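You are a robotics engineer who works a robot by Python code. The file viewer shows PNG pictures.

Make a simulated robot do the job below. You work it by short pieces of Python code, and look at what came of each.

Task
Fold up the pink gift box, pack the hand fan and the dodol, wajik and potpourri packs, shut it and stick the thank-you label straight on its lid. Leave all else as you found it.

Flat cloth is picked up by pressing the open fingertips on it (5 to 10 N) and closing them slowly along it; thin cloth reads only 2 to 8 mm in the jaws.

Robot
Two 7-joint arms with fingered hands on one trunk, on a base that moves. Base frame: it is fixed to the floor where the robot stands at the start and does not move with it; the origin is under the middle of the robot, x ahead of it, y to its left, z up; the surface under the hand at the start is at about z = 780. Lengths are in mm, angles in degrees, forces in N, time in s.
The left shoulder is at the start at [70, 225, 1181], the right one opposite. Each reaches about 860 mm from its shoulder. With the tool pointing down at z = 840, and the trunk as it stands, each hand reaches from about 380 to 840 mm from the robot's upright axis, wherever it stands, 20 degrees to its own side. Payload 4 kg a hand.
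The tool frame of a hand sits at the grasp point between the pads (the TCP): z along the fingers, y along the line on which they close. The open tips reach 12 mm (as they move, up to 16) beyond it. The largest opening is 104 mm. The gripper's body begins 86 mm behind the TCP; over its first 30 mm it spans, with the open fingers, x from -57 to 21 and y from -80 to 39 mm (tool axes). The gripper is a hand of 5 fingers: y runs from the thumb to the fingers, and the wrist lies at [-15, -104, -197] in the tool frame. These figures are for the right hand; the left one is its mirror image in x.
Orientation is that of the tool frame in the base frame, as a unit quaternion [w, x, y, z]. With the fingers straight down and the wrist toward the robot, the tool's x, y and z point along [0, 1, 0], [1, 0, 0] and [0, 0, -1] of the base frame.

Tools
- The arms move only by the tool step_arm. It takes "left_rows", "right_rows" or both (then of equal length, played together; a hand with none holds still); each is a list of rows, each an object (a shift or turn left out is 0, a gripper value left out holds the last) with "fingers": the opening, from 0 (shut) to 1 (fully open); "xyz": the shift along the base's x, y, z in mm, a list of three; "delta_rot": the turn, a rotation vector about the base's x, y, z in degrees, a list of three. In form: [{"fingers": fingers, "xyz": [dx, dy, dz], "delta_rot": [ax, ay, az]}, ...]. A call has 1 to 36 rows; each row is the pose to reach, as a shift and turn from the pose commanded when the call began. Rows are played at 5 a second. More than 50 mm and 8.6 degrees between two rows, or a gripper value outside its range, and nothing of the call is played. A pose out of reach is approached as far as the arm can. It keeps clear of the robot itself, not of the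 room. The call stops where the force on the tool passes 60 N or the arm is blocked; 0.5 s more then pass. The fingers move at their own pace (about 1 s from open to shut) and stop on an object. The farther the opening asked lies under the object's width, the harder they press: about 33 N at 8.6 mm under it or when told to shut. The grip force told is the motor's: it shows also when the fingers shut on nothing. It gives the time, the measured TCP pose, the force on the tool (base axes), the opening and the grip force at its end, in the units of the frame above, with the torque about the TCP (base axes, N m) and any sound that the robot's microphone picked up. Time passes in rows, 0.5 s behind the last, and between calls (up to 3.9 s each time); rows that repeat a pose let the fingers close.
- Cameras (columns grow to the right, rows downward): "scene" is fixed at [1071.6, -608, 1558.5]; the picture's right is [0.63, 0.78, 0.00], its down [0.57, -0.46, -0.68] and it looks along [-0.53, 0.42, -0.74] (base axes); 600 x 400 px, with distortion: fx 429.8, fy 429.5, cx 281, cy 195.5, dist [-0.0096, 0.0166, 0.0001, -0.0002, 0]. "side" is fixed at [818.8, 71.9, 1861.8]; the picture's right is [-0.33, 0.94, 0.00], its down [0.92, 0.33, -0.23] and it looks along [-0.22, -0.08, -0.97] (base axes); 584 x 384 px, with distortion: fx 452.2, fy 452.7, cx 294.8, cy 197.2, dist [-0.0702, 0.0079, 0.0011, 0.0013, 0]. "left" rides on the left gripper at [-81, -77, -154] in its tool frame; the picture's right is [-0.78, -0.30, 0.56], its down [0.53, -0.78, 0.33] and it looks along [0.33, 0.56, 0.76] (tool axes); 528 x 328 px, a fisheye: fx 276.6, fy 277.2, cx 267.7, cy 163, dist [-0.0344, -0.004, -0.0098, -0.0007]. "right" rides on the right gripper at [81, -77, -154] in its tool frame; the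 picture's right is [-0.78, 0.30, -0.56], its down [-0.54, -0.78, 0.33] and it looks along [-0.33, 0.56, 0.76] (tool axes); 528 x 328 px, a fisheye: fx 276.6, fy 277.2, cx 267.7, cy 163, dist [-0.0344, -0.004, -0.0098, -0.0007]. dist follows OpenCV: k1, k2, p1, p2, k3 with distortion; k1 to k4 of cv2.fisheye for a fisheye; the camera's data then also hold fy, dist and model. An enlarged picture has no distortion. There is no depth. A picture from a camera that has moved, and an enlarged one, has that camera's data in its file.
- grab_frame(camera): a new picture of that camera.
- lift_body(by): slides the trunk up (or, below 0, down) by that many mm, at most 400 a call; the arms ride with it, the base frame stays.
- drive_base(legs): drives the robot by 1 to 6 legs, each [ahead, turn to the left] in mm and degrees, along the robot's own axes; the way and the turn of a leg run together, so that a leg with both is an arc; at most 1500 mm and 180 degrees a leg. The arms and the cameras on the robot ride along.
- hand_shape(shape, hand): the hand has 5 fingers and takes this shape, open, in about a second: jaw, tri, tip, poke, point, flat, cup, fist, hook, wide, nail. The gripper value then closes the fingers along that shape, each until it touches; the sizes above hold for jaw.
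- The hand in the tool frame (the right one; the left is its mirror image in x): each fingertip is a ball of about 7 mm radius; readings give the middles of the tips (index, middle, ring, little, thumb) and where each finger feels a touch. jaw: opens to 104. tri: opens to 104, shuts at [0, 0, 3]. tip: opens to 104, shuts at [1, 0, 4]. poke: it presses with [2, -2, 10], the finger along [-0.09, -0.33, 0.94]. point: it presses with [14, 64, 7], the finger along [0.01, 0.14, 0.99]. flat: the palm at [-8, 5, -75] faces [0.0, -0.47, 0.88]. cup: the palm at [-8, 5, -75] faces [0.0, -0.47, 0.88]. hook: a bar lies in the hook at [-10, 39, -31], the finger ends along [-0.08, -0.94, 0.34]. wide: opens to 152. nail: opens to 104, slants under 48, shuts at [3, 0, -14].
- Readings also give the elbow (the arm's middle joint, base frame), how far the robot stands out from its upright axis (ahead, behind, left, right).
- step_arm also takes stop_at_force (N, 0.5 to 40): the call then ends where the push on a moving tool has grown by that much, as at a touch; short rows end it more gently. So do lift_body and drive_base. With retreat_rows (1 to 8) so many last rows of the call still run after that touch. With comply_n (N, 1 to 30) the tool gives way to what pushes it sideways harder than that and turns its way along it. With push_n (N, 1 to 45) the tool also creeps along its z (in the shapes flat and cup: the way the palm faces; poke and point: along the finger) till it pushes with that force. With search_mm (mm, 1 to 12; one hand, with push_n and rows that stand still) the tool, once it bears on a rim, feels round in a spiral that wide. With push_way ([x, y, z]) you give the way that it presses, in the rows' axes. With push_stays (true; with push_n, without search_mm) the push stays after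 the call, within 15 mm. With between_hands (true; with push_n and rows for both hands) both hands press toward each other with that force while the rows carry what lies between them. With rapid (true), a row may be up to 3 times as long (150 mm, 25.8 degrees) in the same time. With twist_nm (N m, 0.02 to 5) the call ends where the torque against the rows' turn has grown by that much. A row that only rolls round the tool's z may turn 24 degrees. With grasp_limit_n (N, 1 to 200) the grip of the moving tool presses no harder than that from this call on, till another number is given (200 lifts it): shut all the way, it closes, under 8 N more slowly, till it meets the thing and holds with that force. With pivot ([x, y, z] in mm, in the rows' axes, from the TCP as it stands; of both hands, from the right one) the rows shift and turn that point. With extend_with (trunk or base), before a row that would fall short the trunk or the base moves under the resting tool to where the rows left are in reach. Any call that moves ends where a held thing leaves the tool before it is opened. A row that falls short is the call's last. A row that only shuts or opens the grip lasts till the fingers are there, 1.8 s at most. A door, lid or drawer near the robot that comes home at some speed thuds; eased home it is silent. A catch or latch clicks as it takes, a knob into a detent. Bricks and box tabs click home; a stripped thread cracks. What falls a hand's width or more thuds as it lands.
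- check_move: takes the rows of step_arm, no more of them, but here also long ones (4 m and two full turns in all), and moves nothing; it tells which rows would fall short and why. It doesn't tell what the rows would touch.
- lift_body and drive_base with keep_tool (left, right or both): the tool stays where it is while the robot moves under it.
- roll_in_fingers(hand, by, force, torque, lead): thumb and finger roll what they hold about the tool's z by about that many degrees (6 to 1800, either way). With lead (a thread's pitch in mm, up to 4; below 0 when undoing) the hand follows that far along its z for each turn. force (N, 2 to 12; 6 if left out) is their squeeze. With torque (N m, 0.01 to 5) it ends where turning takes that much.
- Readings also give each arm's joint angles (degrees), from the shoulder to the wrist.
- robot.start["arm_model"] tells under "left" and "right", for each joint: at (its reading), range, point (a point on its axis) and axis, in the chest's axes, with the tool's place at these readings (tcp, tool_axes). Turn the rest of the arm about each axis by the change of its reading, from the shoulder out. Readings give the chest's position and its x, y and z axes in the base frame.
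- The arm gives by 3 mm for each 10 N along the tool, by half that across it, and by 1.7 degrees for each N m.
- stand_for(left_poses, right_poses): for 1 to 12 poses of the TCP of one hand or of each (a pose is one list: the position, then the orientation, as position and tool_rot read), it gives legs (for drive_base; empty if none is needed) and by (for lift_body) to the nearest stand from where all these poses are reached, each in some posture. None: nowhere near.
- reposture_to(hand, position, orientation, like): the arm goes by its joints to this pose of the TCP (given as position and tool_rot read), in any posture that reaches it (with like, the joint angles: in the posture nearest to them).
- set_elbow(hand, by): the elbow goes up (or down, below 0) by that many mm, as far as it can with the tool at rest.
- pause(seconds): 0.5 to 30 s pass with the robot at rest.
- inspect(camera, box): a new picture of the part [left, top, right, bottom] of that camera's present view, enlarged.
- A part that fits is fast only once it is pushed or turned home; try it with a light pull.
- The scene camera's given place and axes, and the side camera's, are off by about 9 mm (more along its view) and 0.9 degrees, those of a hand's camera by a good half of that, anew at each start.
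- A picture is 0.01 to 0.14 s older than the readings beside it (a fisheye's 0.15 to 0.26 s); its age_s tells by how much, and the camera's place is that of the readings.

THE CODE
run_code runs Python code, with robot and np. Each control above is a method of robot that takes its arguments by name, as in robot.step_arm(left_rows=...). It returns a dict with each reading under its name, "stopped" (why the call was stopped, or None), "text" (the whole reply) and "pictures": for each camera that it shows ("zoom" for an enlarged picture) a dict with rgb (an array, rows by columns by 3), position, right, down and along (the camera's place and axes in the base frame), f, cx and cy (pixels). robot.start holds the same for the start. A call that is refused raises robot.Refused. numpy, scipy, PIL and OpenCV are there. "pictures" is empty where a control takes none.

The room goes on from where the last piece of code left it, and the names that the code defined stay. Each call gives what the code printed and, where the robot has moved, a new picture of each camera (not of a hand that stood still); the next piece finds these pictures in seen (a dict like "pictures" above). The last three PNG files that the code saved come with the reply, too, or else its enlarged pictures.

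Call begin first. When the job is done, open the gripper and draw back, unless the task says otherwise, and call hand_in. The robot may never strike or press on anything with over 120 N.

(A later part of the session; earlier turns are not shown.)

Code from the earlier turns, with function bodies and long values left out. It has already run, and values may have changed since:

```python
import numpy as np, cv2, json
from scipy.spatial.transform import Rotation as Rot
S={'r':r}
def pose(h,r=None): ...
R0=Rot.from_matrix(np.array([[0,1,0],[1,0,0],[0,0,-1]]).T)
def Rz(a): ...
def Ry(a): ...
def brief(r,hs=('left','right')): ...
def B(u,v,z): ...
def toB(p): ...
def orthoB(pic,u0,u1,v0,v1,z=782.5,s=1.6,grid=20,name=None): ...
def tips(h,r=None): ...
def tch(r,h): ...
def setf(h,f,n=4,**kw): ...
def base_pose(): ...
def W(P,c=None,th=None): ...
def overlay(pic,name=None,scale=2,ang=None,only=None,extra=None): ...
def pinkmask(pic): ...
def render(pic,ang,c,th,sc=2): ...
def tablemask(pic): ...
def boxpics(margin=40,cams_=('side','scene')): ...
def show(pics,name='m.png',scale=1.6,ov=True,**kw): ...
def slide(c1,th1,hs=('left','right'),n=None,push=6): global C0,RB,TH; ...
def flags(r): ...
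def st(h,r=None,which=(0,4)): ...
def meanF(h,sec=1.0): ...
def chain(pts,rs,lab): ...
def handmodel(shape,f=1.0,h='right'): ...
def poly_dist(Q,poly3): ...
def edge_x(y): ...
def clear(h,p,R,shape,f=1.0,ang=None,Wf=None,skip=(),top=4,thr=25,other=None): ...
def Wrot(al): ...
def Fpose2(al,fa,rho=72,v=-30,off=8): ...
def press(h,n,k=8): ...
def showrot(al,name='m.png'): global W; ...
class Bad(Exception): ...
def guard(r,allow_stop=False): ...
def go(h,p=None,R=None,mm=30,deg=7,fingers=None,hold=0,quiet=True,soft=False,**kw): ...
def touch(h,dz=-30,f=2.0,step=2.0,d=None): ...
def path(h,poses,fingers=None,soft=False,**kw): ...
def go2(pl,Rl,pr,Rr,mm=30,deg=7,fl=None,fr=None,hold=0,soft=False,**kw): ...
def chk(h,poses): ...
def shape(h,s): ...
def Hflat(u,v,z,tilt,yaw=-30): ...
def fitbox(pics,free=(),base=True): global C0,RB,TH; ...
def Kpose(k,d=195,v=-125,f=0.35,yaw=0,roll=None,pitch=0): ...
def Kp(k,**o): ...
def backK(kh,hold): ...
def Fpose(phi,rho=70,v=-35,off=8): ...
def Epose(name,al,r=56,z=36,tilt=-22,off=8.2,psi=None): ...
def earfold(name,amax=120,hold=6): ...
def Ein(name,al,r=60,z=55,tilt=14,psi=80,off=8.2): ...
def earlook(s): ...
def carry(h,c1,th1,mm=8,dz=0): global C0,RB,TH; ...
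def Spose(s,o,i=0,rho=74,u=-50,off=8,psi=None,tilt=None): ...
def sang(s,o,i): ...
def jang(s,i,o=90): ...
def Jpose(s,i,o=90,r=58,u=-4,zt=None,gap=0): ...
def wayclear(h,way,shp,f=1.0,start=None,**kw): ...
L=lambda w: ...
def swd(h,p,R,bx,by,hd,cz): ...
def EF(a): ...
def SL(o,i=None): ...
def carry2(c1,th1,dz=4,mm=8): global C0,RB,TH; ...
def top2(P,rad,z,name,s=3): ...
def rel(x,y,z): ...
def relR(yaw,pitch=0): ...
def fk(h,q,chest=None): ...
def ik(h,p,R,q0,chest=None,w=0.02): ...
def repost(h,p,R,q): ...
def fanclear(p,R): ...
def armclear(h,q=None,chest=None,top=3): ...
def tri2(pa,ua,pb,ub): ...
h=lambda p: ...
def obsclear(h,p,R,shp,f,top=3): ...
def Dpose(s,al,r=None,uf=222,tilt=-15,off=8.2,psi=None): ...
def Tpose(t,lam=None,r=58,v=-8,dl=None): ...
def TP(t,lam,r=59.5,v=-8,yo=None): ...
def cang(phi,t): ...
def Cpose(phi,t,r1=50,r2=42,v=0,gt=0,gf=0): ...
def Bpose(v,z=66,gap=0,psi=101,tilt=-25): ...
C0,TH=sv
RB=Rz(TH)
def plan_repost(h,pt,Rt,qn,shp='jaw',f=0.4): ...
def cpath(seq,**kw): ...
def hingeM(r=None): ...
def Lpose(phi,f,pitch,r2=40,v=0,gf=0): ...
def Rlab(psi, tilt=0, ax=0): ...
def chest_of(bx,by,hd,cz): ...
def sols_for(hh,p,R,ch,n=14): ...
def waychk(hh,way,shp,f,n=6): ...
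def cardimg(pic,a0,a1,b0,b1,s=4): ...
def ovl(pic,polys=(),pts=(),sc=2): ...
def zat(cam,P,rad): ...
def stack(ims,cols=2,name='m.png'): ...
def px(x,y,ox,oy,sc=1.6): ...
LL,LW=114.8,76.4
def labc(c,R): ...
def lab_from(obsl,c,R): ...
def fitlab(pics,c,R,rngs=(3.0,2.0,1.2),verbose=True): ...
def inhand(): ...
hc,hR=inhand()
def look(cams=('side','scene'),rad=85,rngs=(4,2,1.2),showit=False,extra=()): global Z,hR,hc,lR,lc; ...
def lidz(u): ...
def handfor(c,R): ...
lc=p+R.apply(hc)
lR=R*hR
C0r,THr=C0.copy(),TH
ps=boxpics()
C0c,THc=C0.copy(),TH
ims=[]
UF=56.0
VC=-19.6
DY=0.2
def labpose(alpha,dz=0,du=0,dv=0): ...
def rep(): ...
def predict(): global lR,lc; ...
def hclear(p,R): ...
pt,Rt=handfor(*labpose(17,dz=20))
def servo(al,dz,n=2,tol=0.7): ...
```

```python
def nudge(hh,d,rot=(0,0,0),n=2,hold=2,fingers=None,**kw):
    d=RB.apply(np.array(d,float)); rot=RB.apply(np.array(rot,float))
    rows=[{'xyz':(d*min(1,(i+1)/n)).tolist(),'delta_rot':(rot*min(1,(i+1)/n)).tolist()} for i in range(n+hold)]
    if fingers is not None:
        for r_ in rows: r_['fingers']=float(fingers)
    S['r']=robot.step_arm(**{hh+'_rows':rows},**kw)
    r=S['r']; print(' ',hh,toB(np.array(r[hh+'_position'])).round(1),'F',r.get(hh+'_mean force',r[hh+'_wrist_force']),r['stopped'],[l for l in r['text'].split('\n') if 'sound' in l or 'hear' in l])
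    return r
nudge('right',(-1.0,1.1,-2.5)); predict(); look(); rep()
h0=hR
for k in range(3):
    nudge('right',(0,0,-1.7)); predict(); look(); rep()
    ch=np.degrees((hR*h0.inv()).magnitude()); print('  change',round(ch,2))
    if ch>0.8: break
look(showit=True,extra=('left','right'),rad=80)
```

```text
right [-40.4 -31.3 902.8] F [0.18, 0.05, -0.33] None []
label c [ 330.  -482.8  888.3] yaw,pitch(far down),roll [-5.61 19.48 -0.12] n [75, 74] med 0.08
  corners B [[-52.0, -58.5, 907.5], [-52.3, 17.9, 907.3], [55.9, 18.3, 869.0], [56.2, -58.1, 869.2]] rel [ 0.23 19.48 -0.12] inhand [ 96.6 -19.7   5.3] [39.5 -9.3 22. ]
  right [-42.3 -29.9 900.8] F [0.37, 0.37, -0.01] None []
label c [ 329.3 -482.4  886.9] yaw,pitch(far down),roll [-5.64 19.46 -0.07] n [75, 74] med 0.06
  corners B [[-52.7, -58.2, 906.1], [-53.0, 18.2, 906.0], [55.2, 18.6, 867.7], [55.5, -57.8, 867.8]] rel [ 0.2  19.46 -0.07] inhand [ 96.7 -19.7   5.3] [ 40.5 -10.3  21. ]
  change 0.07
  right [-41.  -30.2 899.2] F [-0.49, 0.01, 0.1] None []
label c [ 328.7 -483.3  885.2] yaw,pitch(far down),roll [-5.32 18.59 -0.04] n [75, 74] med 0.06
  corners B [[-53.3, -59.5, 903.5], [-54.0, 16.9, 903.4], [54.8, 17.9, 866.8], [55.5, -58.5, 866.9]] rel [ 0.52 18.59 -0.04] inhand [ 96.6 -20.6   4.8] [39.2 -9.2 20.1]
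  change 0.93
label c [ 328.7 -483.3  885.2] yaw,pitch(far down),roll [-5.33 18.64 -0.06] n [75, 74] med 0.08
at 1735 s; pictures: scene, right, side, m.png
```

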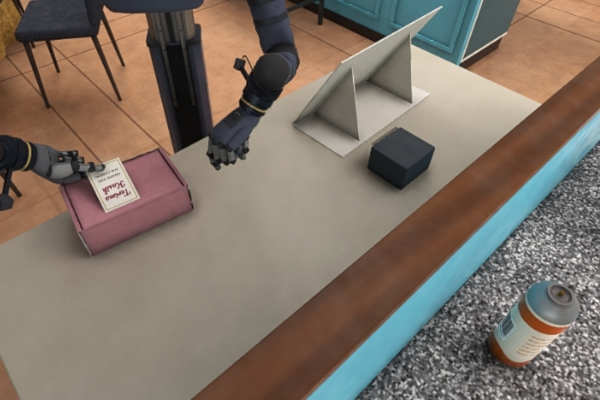

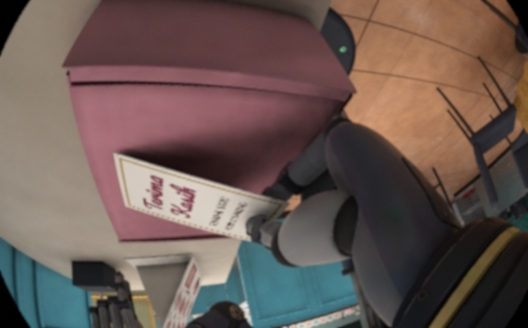

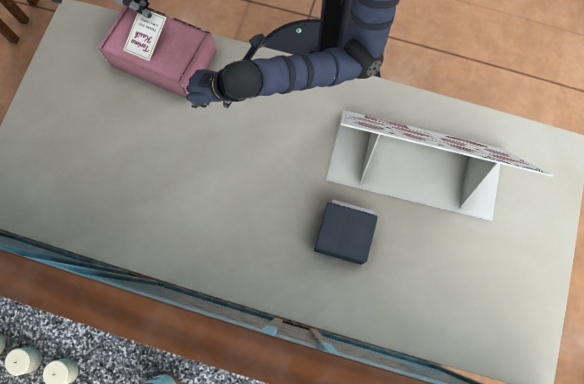

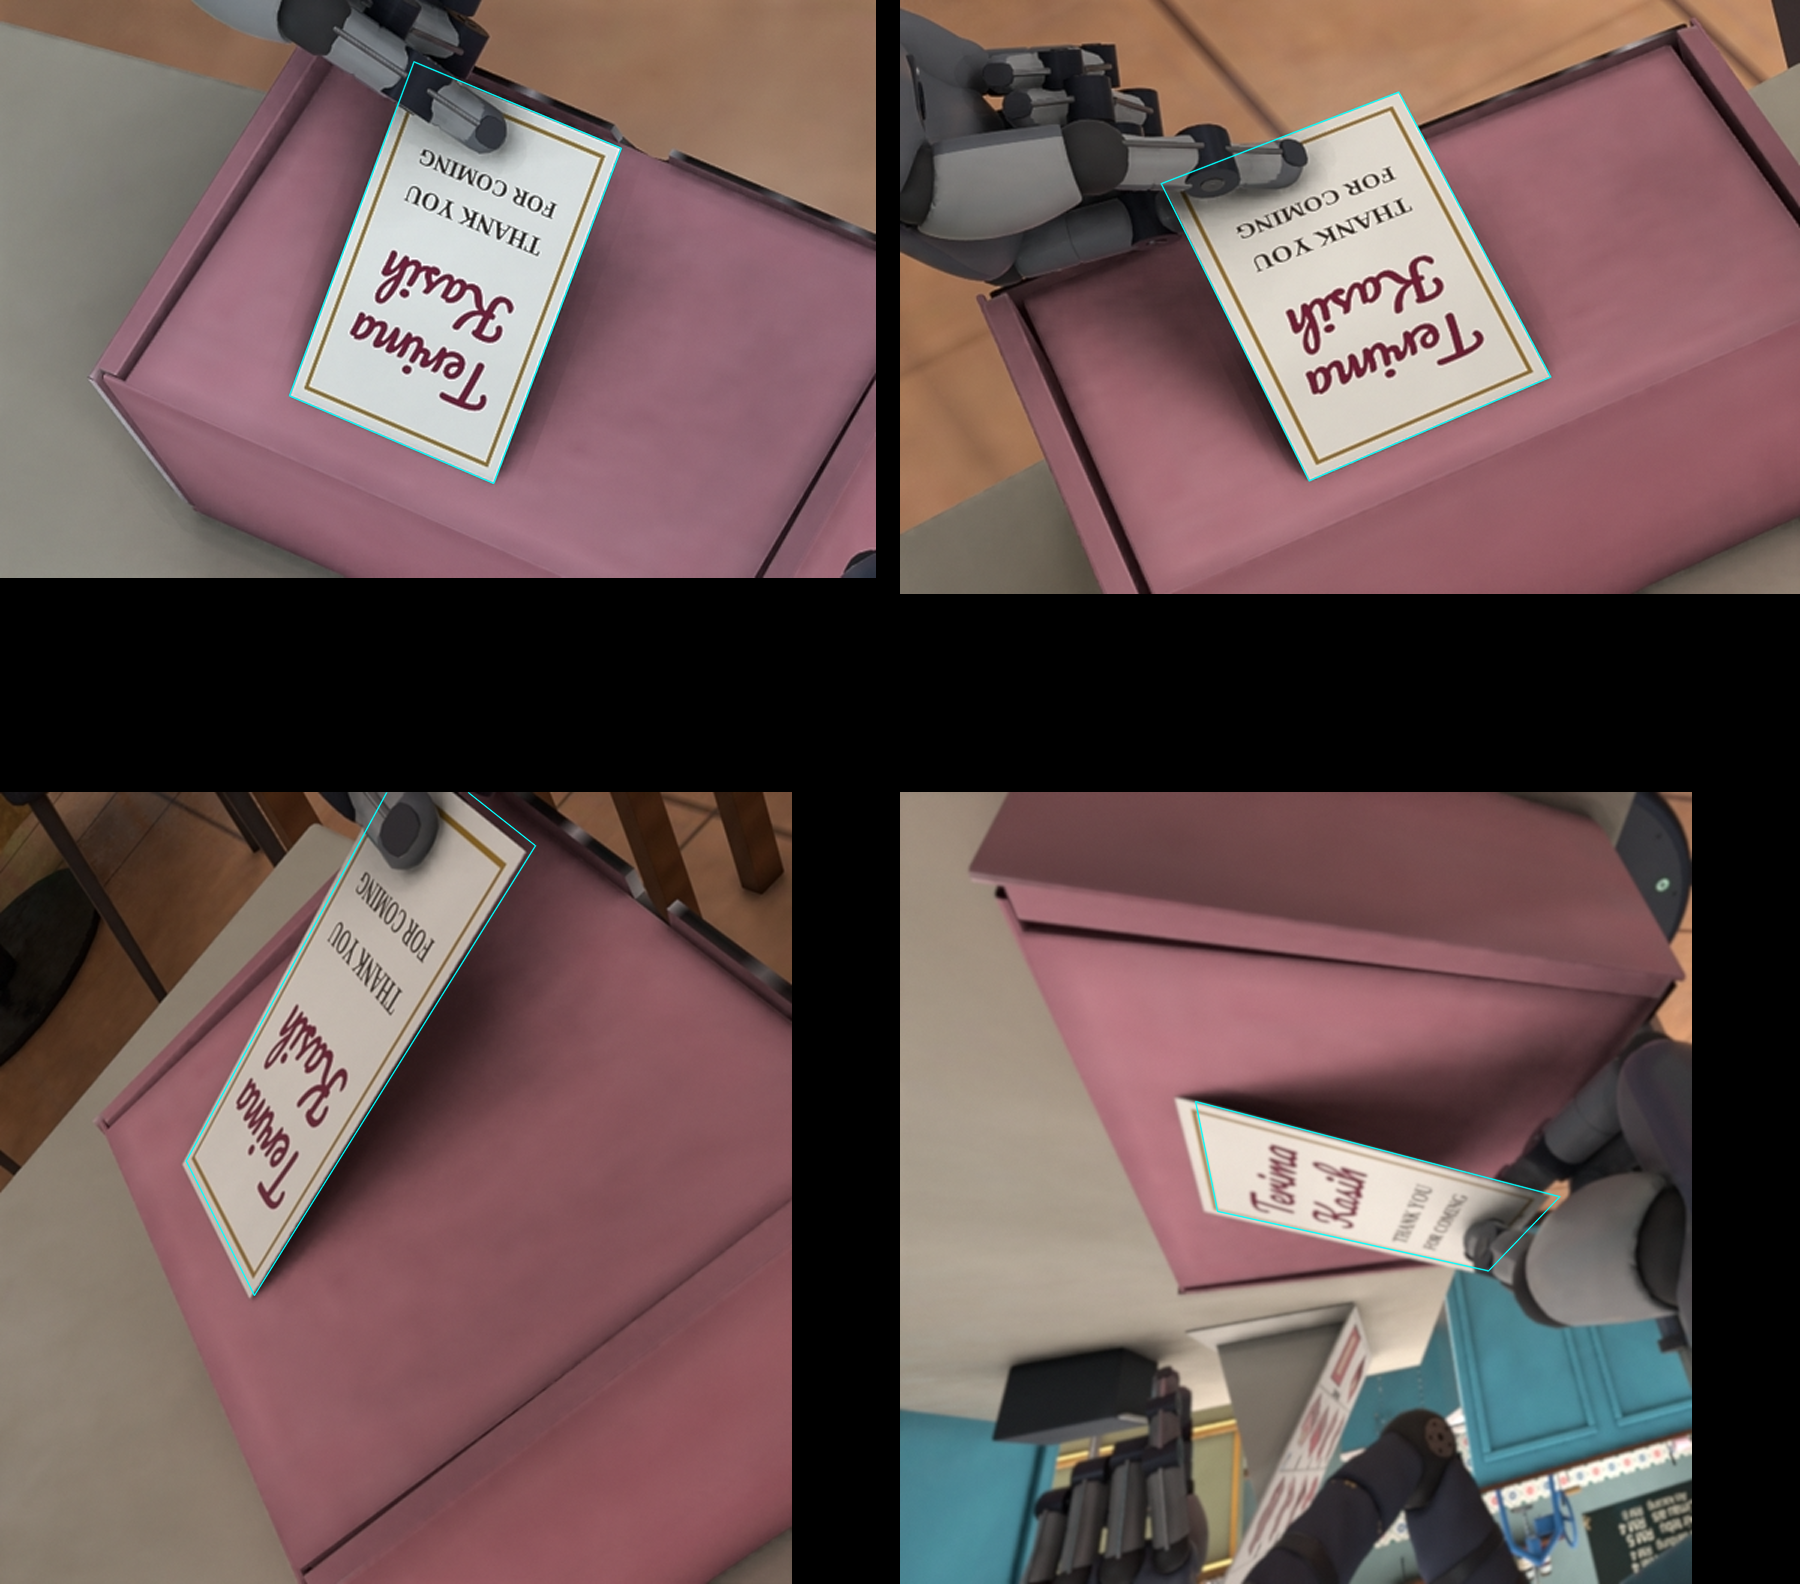

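```python
setf('left',0.4)
ft=np.array(S['r']['left_fingertips']); print(ft)
mid=(ft[0]+ft[4])/2; d=ft[0]-ft[4]
RL=Rz(TH+0.4-90)*R0
# make the line between the two tips level and parallel to the far edge
dw=RL.apply(d); want=RB.apply(Rz(0.4).apply([0,-1,0]))
corr,_=Rot.align_vectors([want],[dw/np.linalg.norm(dw)]); RLc=corr*RL
print(np.degrees(corr.magnitude()))
tgt=B(50,-20.3,876.1)
pLt=tgt-RLc.apply(mid)
p,R=pose('left')
way=[(p+[0,0,35],RLc),(pLt+RB.apply([12,0,60]),RLc),(pLt+[0,0,12],RLc)]
print(chk('left',way))
go('left',*way[0],mm=15); go('left',*way[1],mm=18); go('left',*way[2],mm=6,stop_at_force=3); go('left',*way[2],hold=2)
brief(S['r']); T=tips('left'); print([toB(T[i]).round(1) for i in (0,4)])
Z={c:zat(c,B(30,-20,875),70) for c in ('side','scene','left','right')}
stack([ovl(Z[c],[labc(lc,lR)],[T[0],T[4]],1.5) for c in Z])
```

```text
[[  0.5  28.7   4.2]
 [  9.   -4.7 -46.9]
 [ 25.1  -7.5 -55.5]
 [ 37.3  -9.  -62.4]
 [ -0.3 -27.3   2.9]]
1.5613671664868776
every row is in reach
t 1743.7 stopped=None
 left p=[376.2, -488.3, 891.6] q=[0.012, 0.998, -0.054, 0.0] F=[0.4, 0.0, 0.6] M=[0.01, -0.04, -0.01] w=42.2 gf=0.0
   j=[39.7, 6.0, -49.6, 82.8, 43.3, -67.5, -15.0] el=[348.6, -83.8, 1019.9]
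 right p=[286.3, -488.6, 898.8] q=[-0.619, 0.726, -0.295, -0.055] F=[-0.4, -0.3, 0.6] M=[0.03, 0.0, -0.02] w=0.1 gf=15.0
   j=[48.2, 43.1, -64.9, 79.7, -72.8, 86.4, -62.3] el=[-37.8, -642.9, 1104.5]
  * left_mean force: [0.36, -0.17, -0.61]
  * right_mean force: [-0.02, 0.03, -0.16]
  * right_touch: [[1.3, -0.5, 2.7], -, -, -, [0.0, -1.6, 3.0]]
  * left joints allow a turn about the tool's z of: [80.0, -70.0]
[array([ 48.8, -49.7, 888.1]), array([ 48.4,   8.2, 887.4])]
at 1744 s; pictures: scene, left, side, m.png
```

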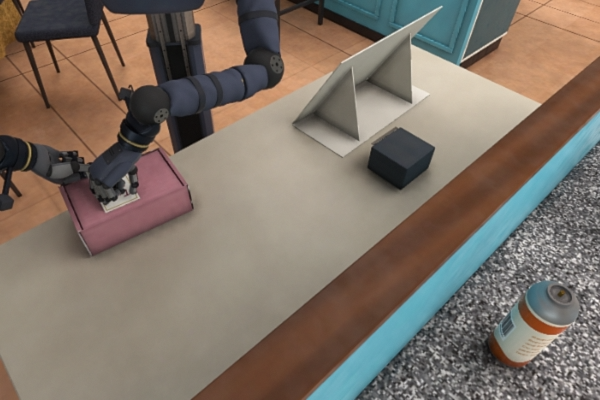

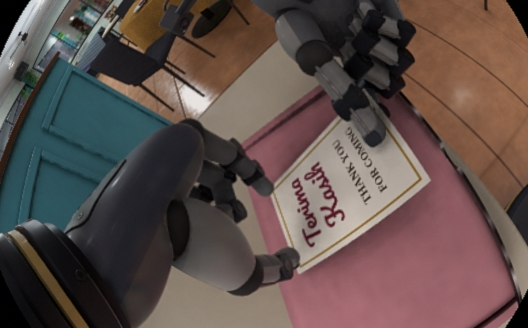

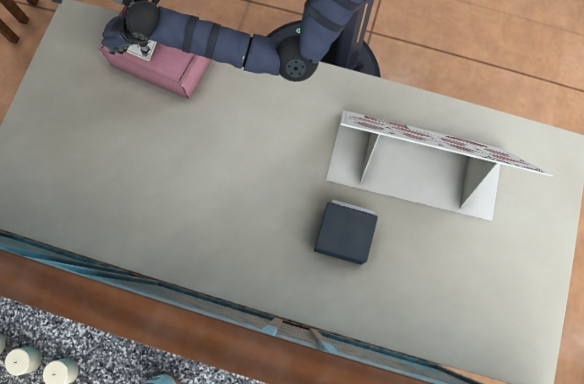

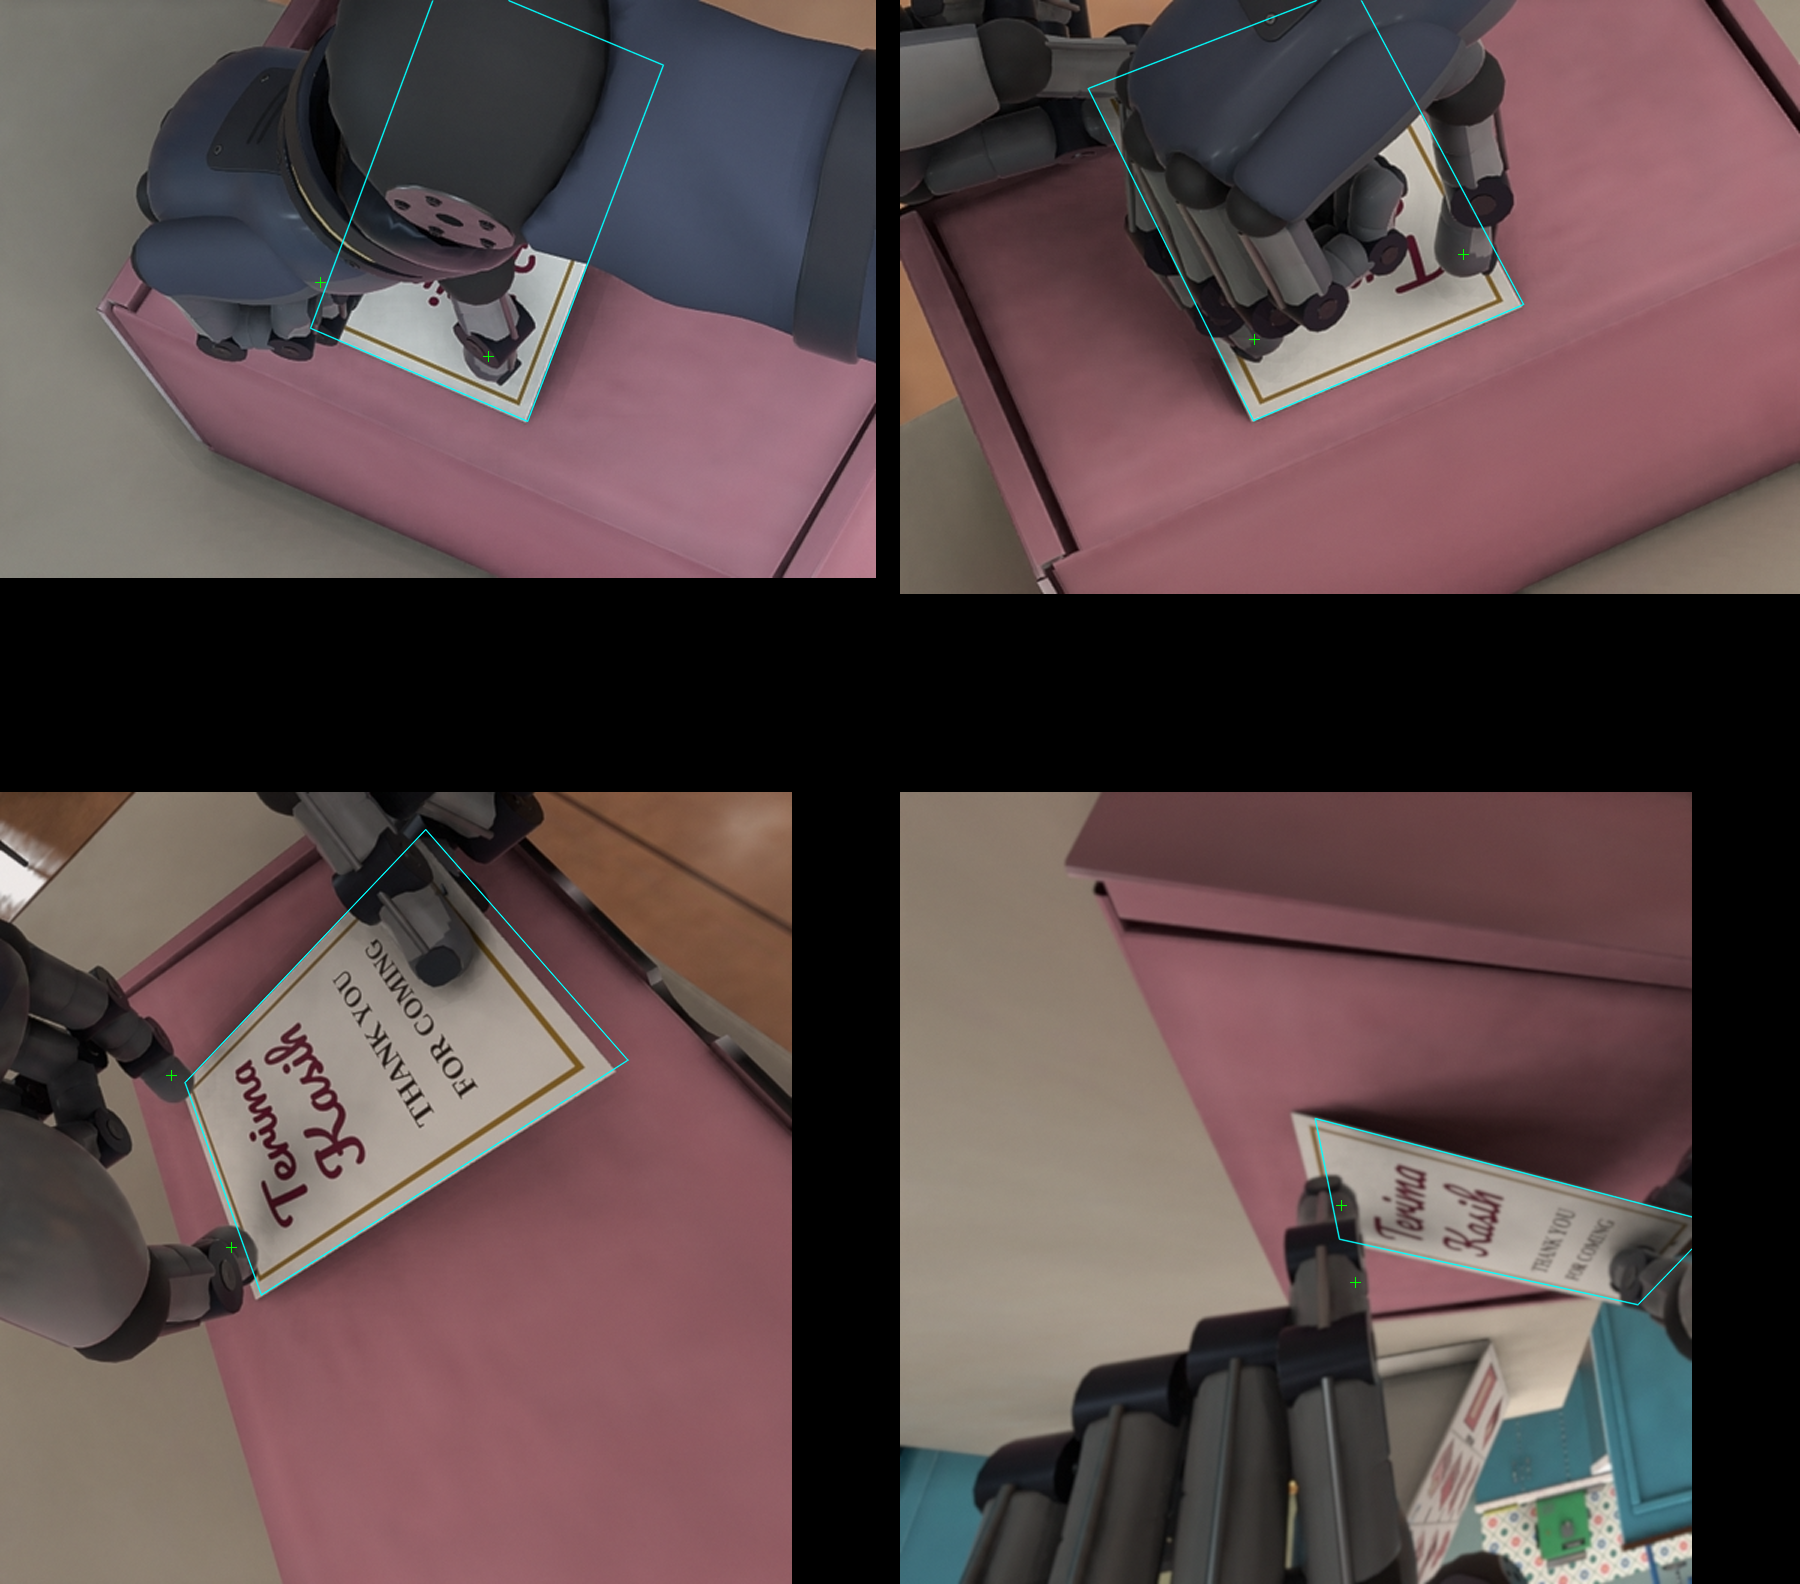

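```python
nudge('left',(0.7,0,-7),n=3,stop_at_force=2.5)
for k in range(6):
    r=nudge('left',(0,0,-1.2),n=1,hold=3)
    T=tips('left'); print('   ',[toB(T[i]).round(1).tolist() for i in (0,4)],tch(r,'left'),'R',r['right_mean force'])
    if r['left_mean force'][2]>1.5: break
Z={c:zat(c,B(20,-20,875),75) for c in ('side','scene','left','right')}
stack([ovl(Z[c],[labc(lc,lR)],[T[0],T[4]],1.5) for c in Z])
```

```text
left [ 49.3 -20.2 883.5] F [0.19, 0.25, 0.09] None []
  left [ 49.4 -20.5 883.4] F [0.14, 0.27, -0.2] None []
    [[49.7, -49.3, 879.8], [49.4, 8.6, 879.3]] None R [0.29, 0.09, 0.34]
  left [ 49.9 -21.1 883. ] F [0.11, 0.01, 0.22] None []
    [[50.2, -49.9, 879.4], [49.9, 8.0, 878.9]] None R [0.15, 0.02, 0.04]
  left [ 50.  -20.8 881.1] F [-0.07, 0.11, 1.34] None []
    [[50.3, -49.6, 877.5], [49.9, 8.3, 877.0]] [None, None, None, None, [-4.1, -32.6, 12.5]] R [0.09, 0.6, -0.24]
  left [ 50.3 -20.8 881.4] F [0.06, -0.26, 3.98] None []
    [[50.6, -49.6, 877.8], [50.2, 8.3, 877.3]] [None, None, None, None, [-3.2, -31.9, 12.0]] R [-0.15, 0.1, -0.28]
at 1749 s; pictures: scene, left, side, m.png
```

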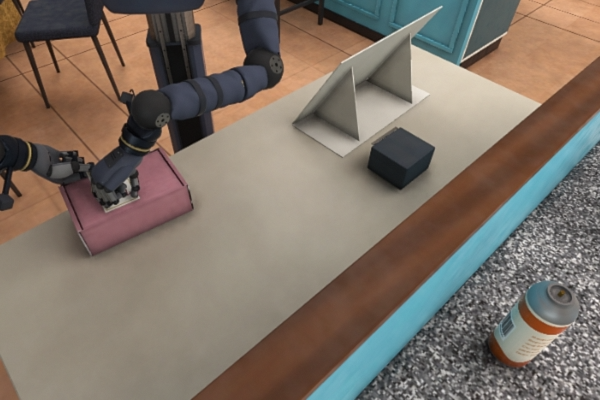

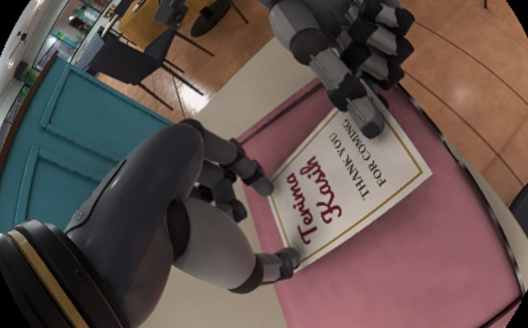

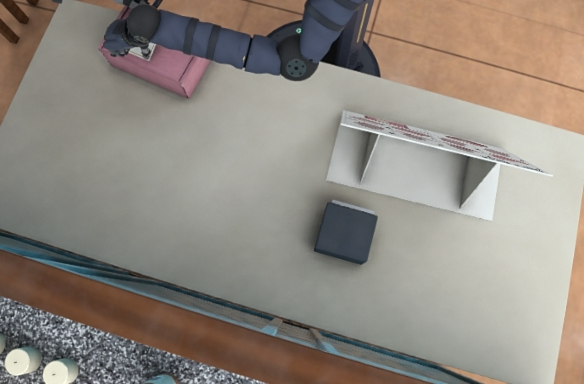

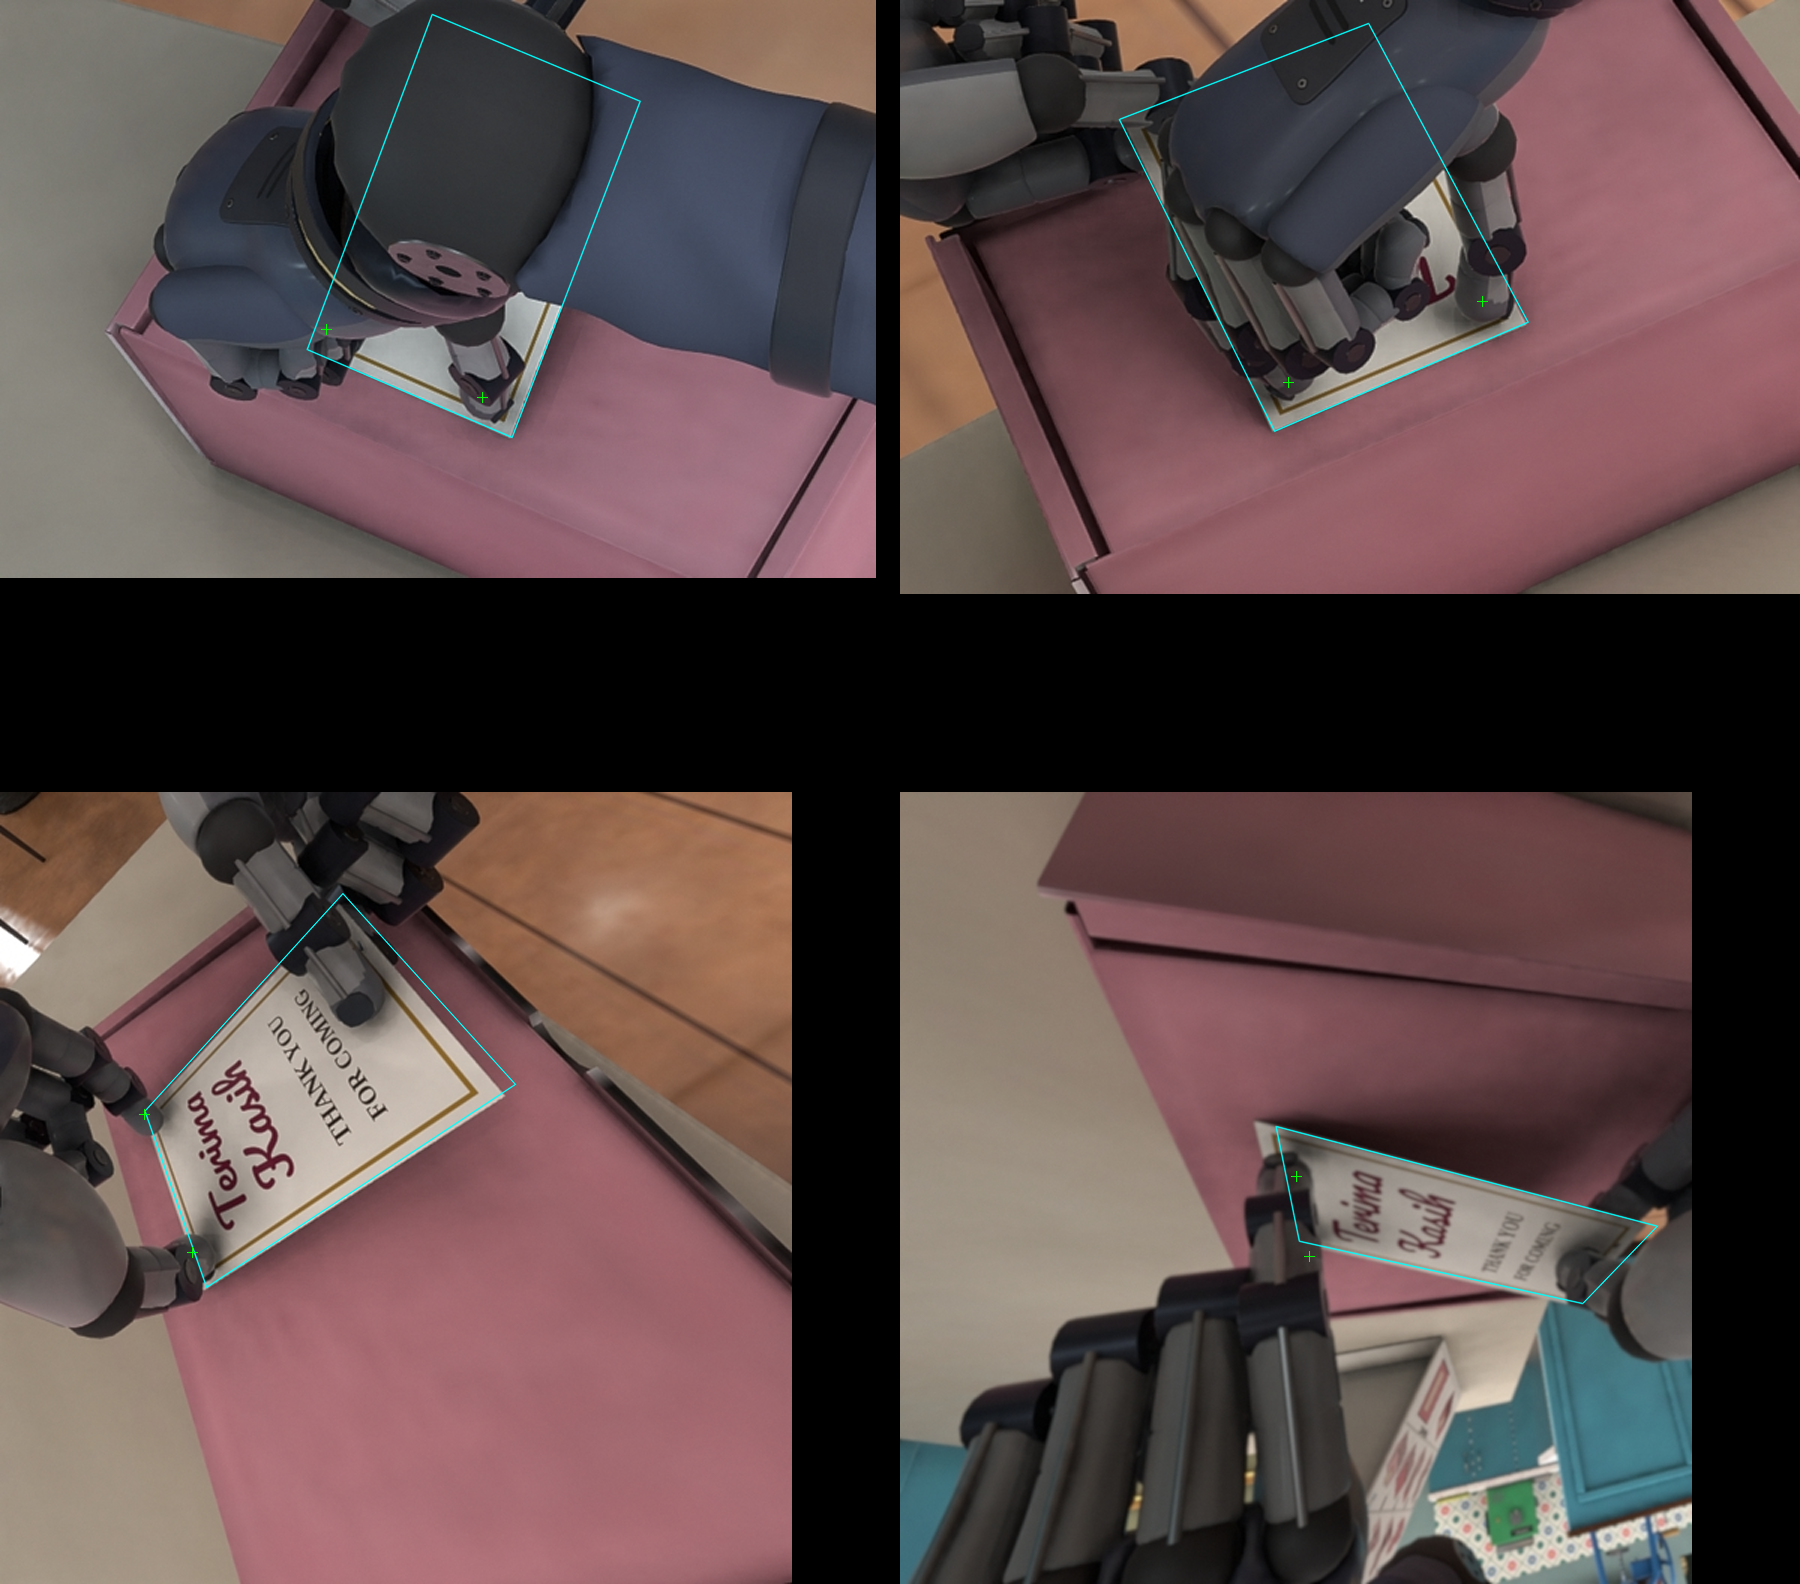

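```python
for k in range(5):
    # rotate about the thumb contact: TCP is 32 mm to the right of it and 12 mm above
    a=np.radians(0.7)
    r=nudge('left',(0,-12*a,-32*a+0.1),rot=(0.7,0,0),n=1,hold=3)
    print('   ',tch(r,'left'),'M',RB.inv().apply(r['left_moment']).round(3))
    if tch(r,'left') and tch(r,'left')[0] is not None: break
```

```text
left [ 50.3 -21.  880.8] F [0.1, -0.36, 4.41] None []
    [None, None, None, None, [-2.9, -32.6, 12.8]] M [ 0.17 -0.   -0.01]
  left [ 51.5 -20.7 880.1] F [-0.03, -0.09, 3.37] None []
    [None, None, None, None, [-3.9, -31.4, 12.3]] M [ 0.12 -0.02 -0.01]
  left [ 51.5 -20.7 880. ] F [0.43, -0.53, 3.61] None []
    [[-2.7, 30.3, 11.4], None, None, None, None] M [-0.08 -0.01  0.  ]
at 1752 s; pictures: scene, side
```

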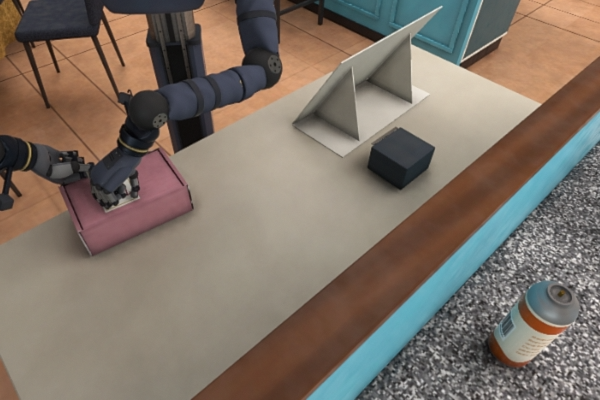

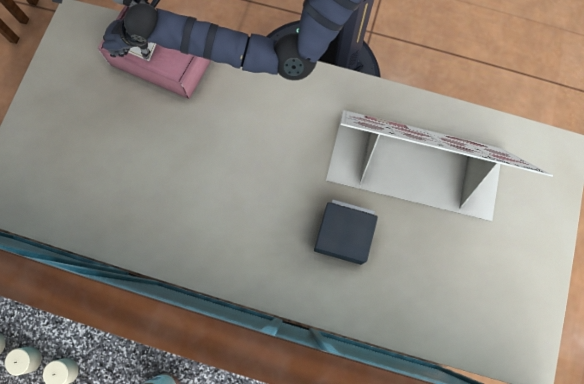

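```python
r=nudge('left',(0,0,0),rot=(-0.25,0,0),n=1,hold=3); print('   ',tch(r,'left'),'M',RB.inv().apply(r['left_moment']).round(3))
S['r']=r=robot.step_arm(left_rows=[{'xyz':[0,0,0]}]*7,push_n=5,push_way=[0,0,-1],push_stays=True)
print(r['text'])
print('   ',tch(r,'left'),'M',RB.inv().apply(r['left_moment']).round(3))
T=tips('left')
Z={c:zat(c,B(10,-20,875),80) for c in ('side','scene','left','right')}
lcL,lRL=fitlab([Z['left'],Z['scene']],lc,lR)
stack([ovl(Z[c],[labc(lc,lR)],[],1.5) for c in Z])
```

```text
left [ 51.4 -20.5 879.6] F [0.04, -0.63, 2.98] None []
    [[-2.3, 30.6, 12.3], None, None, None, None] M [-0.08 -0.01  0.01]
t: 1754.9
left_position: [380.2, -488.1, 879.1]
left_tool_rot: [-0.001, 0.999, -0.054, 0.0]
left_wrist_force: [0.8, -1.1, 2.2]
left_mean force: [1.0, -0.51, 4.61]
left_still pressing with: 5
left_moment: [-0.09, -0.01, 0.03]
left_grip_width: 33.4
left_gripper_force: 2.8
left_shape: tip
left_fingertips: [[0.1, 20.1, 3.2], [8.7, -3.7, -50.8], [25.3, -7.2, -58.9], [34.9, -8.0, -64.8], [-1.1, -19.3, 2.3]]
left_touch: [[-3.1, 22.7, 11.6], -, -, -, -]
left_joint angles: [40.0, 5.3, -50.1, 80.3, 43.2, -67.2, -15.7]
left_elbow: [348.3, -85.0, 1021.0]
right_position: [286.0, -488.4, 898.8]
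right_tool_rot: [-0.619, 0.726, -0.295, -0.055]
right_wrist_force: [0.3, 0.2, -0.3]
right_mean force: [-0.4, 0.18, -0.48]
right_moment: [0.0, -0.01, 0.01]
right_grip_width: 0.1
right_gripper_force: 15.2
right_shape: tip
right_fingertips: [[1.7, 4.4, 3.8], [-8.7, -1.0, -59.2], [-24.7, -3.5, -66.0], [-36.8, -5.2, -71.8], [0.2, -6.0, 3.3]]
right_touch: [[1.5, -0.3, 3.2], -, -, -, [0.7, -1.1, 3.9]]
right_joint angles: [48.2, 43.1, -64.9, 79.8, -72.8, 86.4, -62.3]
right_elbow: [-33.1, -644.5, 1104.9]
left joints allow a turn about the tool's z of: [70.0, -60.0]
trunk travel left (down, up): [-764.0, 176.0]
robot x, y, heading: [-29.5, -133.8, -32.4]
stands out: [599.0, 270.0, 315.0, 515.0]
chest position: [-26.4, -134.5, 1268.8]
chest axes: [[0.8463, -0.5326, 0.0001], [0.5326, 0.8463, 0.0002], [-0.0002, -0.0001, 1.0]]
    [[-3.1, 22.7, 11.6], None, None, None, None] M [-0.09 -0.02  0.03]
label c [ 328.3 -482.8  883.6] yaw,pitch(far down),roll [-5.31 16.71 -0.26] n [47, 29] med 0.12
at 1755 s; pictures: scene, left, side, m.png
```

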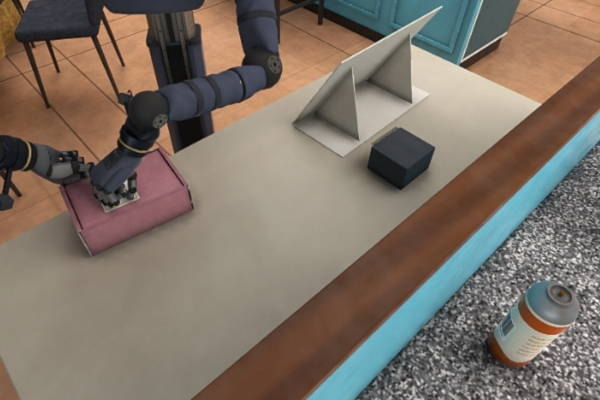

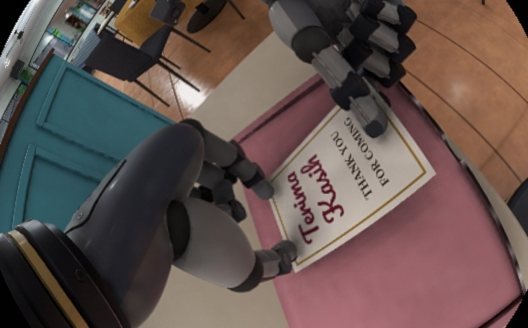

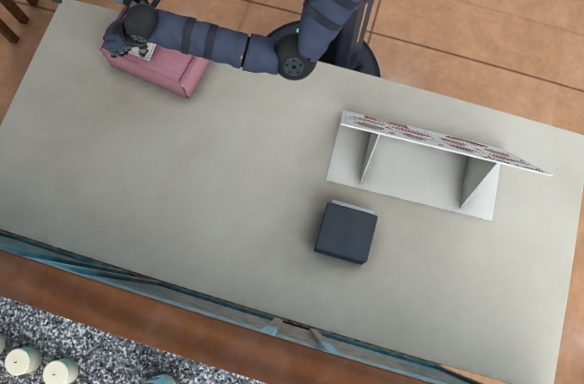

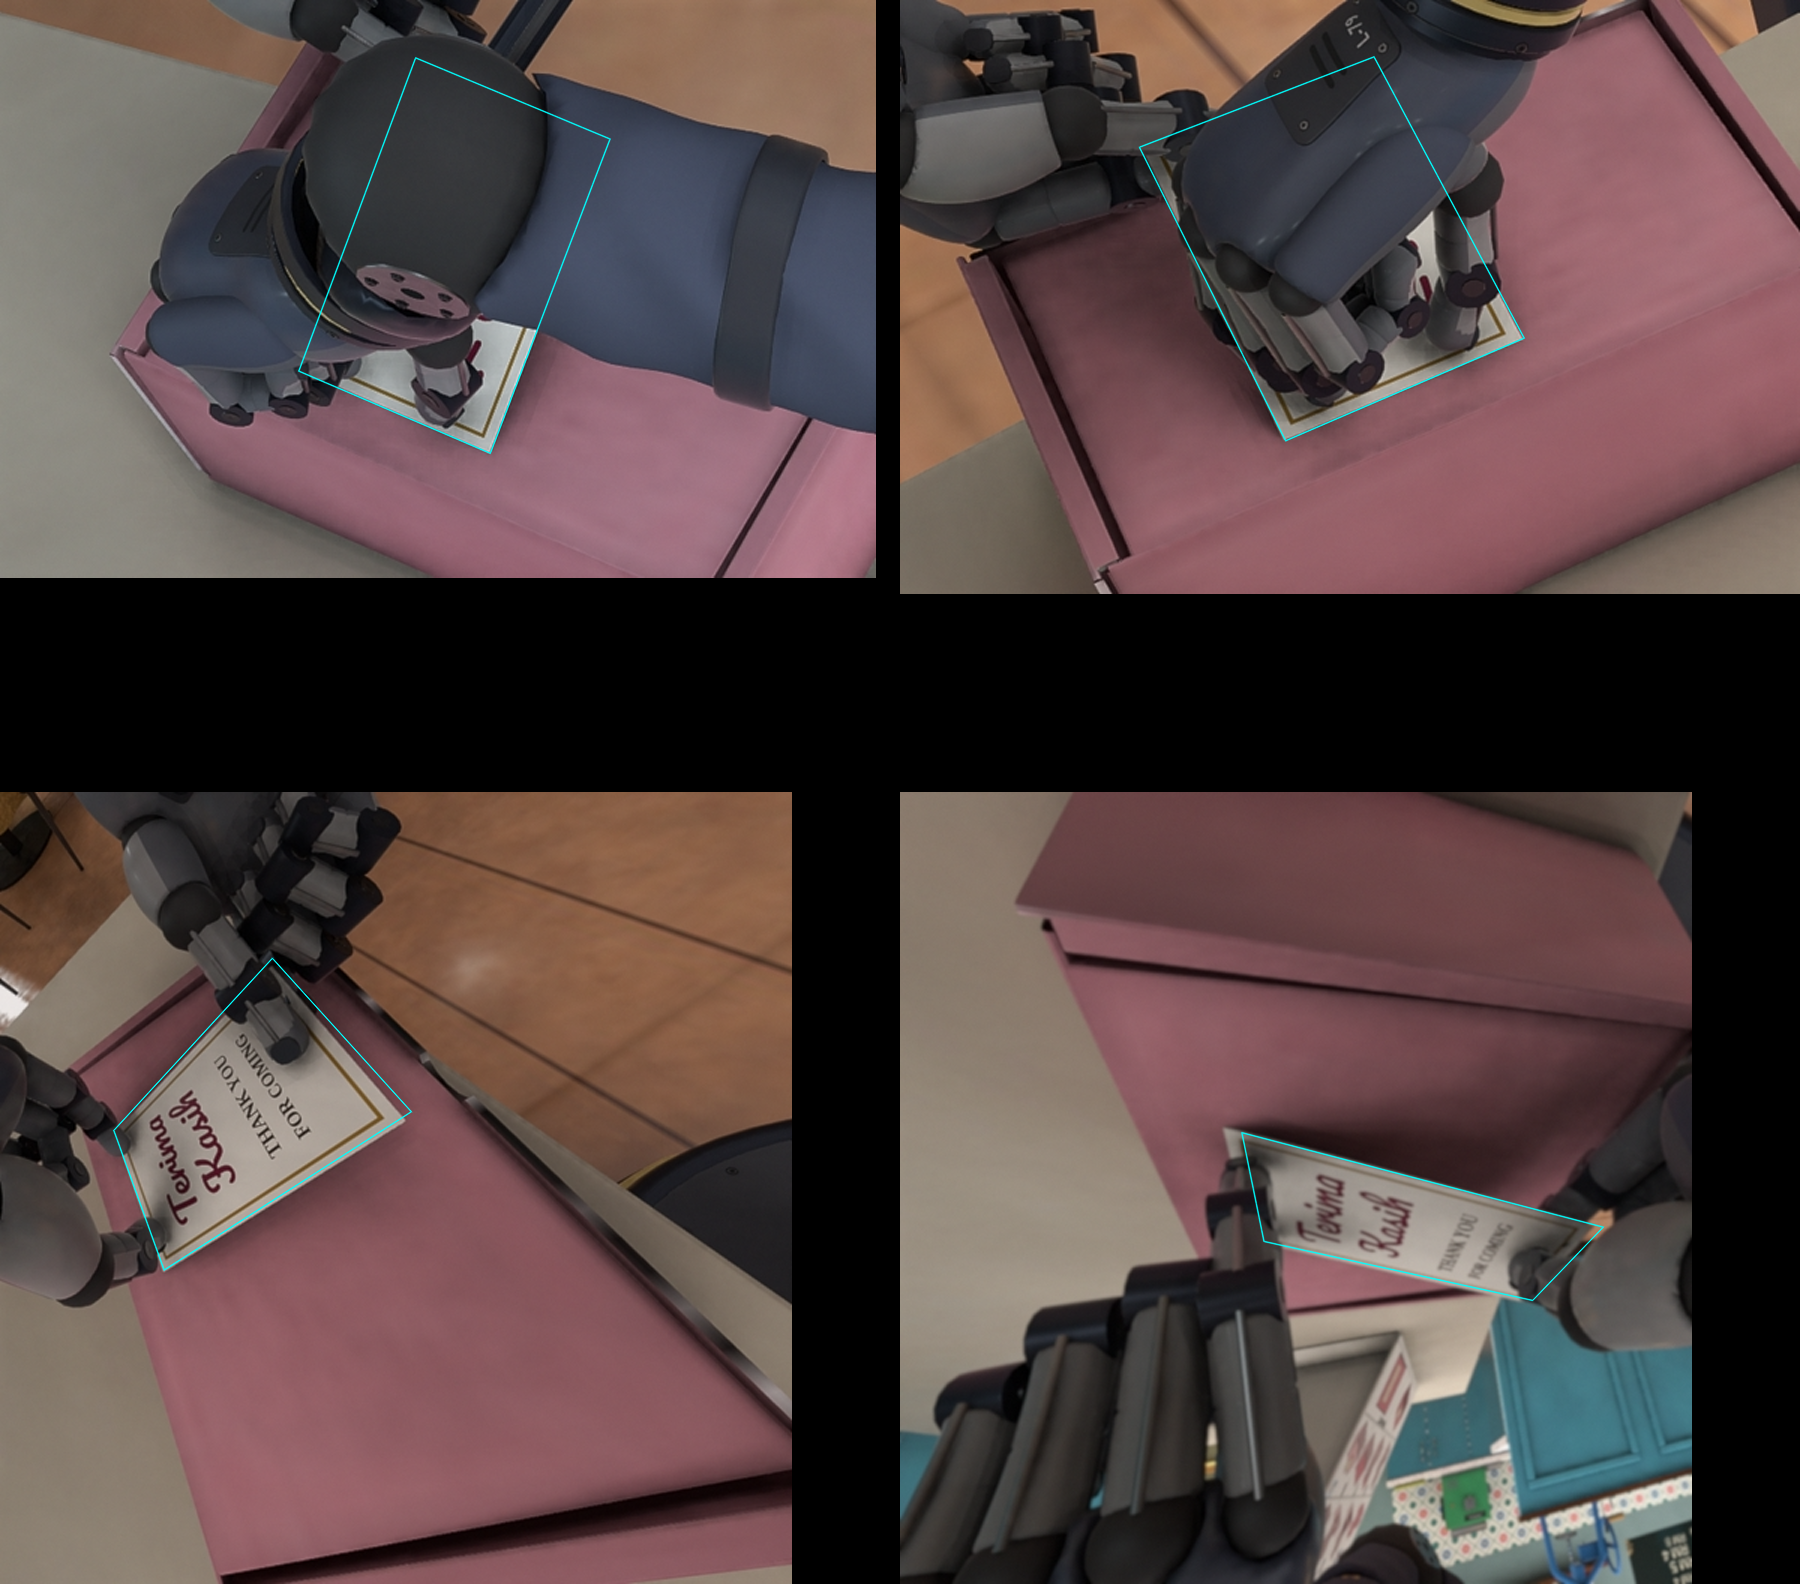

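```python
def look2(showit=True,rngs=(5,3,1.5)):
    global lcL,lRL,Z
    Z={c:zat(c,B(0,-20,875),85) for c in ('side','scene','left','right')}
    lcL,lRL=fitlab([Z['left'],Z['scene']],lcL,lRL,rngs,verbose=False)
    print('  label',np.array([toB(x) for x in labc(lcL,lRL)]).round(1).tolist(),(RB.inv()*lRL).as_euler('ZYX',degrees=True).round(2))
    r=S['r']; print('  L',r['left_grip_width'],r.get('left_mean force',r['left_wrist_force']),r.get('left_still pressing with'),tch(r,'left'),'R',r['right_grip_width'],tch(r,'right'),toB(tips('right')[0]).round(1))
    if showit: stack([ovl(Z[c],[labc(lcL,lRL)],[],1.5) for c in Z])
look2(False)
nudge('right',(1.5,0,2.5),n=3,hold=3,fingers=0.09)
look2()
```

```text
label [[-55.8, -58.9, 901.2], [-55.9, 17.5, 901.1], [53.0, 17.6, 864.8], [53.1, -58.8, 864.9]] [ 0.06 18.42 -0.04]
  L 33.4 [1.0, -0.51, 4.61] 5 [[-3.1, 22.7, 11.6], None, None, None, None] R 0.1 [[1.5, -0.3, 3.2], None, None, None, [0.7, -1.1, 3.9]] [-41.2 -27.5 893.4]
  right [-41.9 -31.2 899.6] F [-0.8, 0.1, 0.4] stopped in row 1 (left hand): the held thing left the tool; the commanded pose is now the measured one []
  label [[-53.7, -56.8, 905.5], [-52.2, 19.5, 907.6], [56.0, 18.5, 869.4], [54.5, -57.9, 867.3]] [-0.55 19.45  1.66]
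  L 40.9 [1.7, 1.1, 3.8] 5 [[-3.4, 30.3, 12.0], None, None, None, None] R 13.7 [[-1.1, 9.2, 2.7], None, None, None, None] [-47.8 -29.3 886. ]
at 1757 s; pictures: scene, right, left, side, m.png
```

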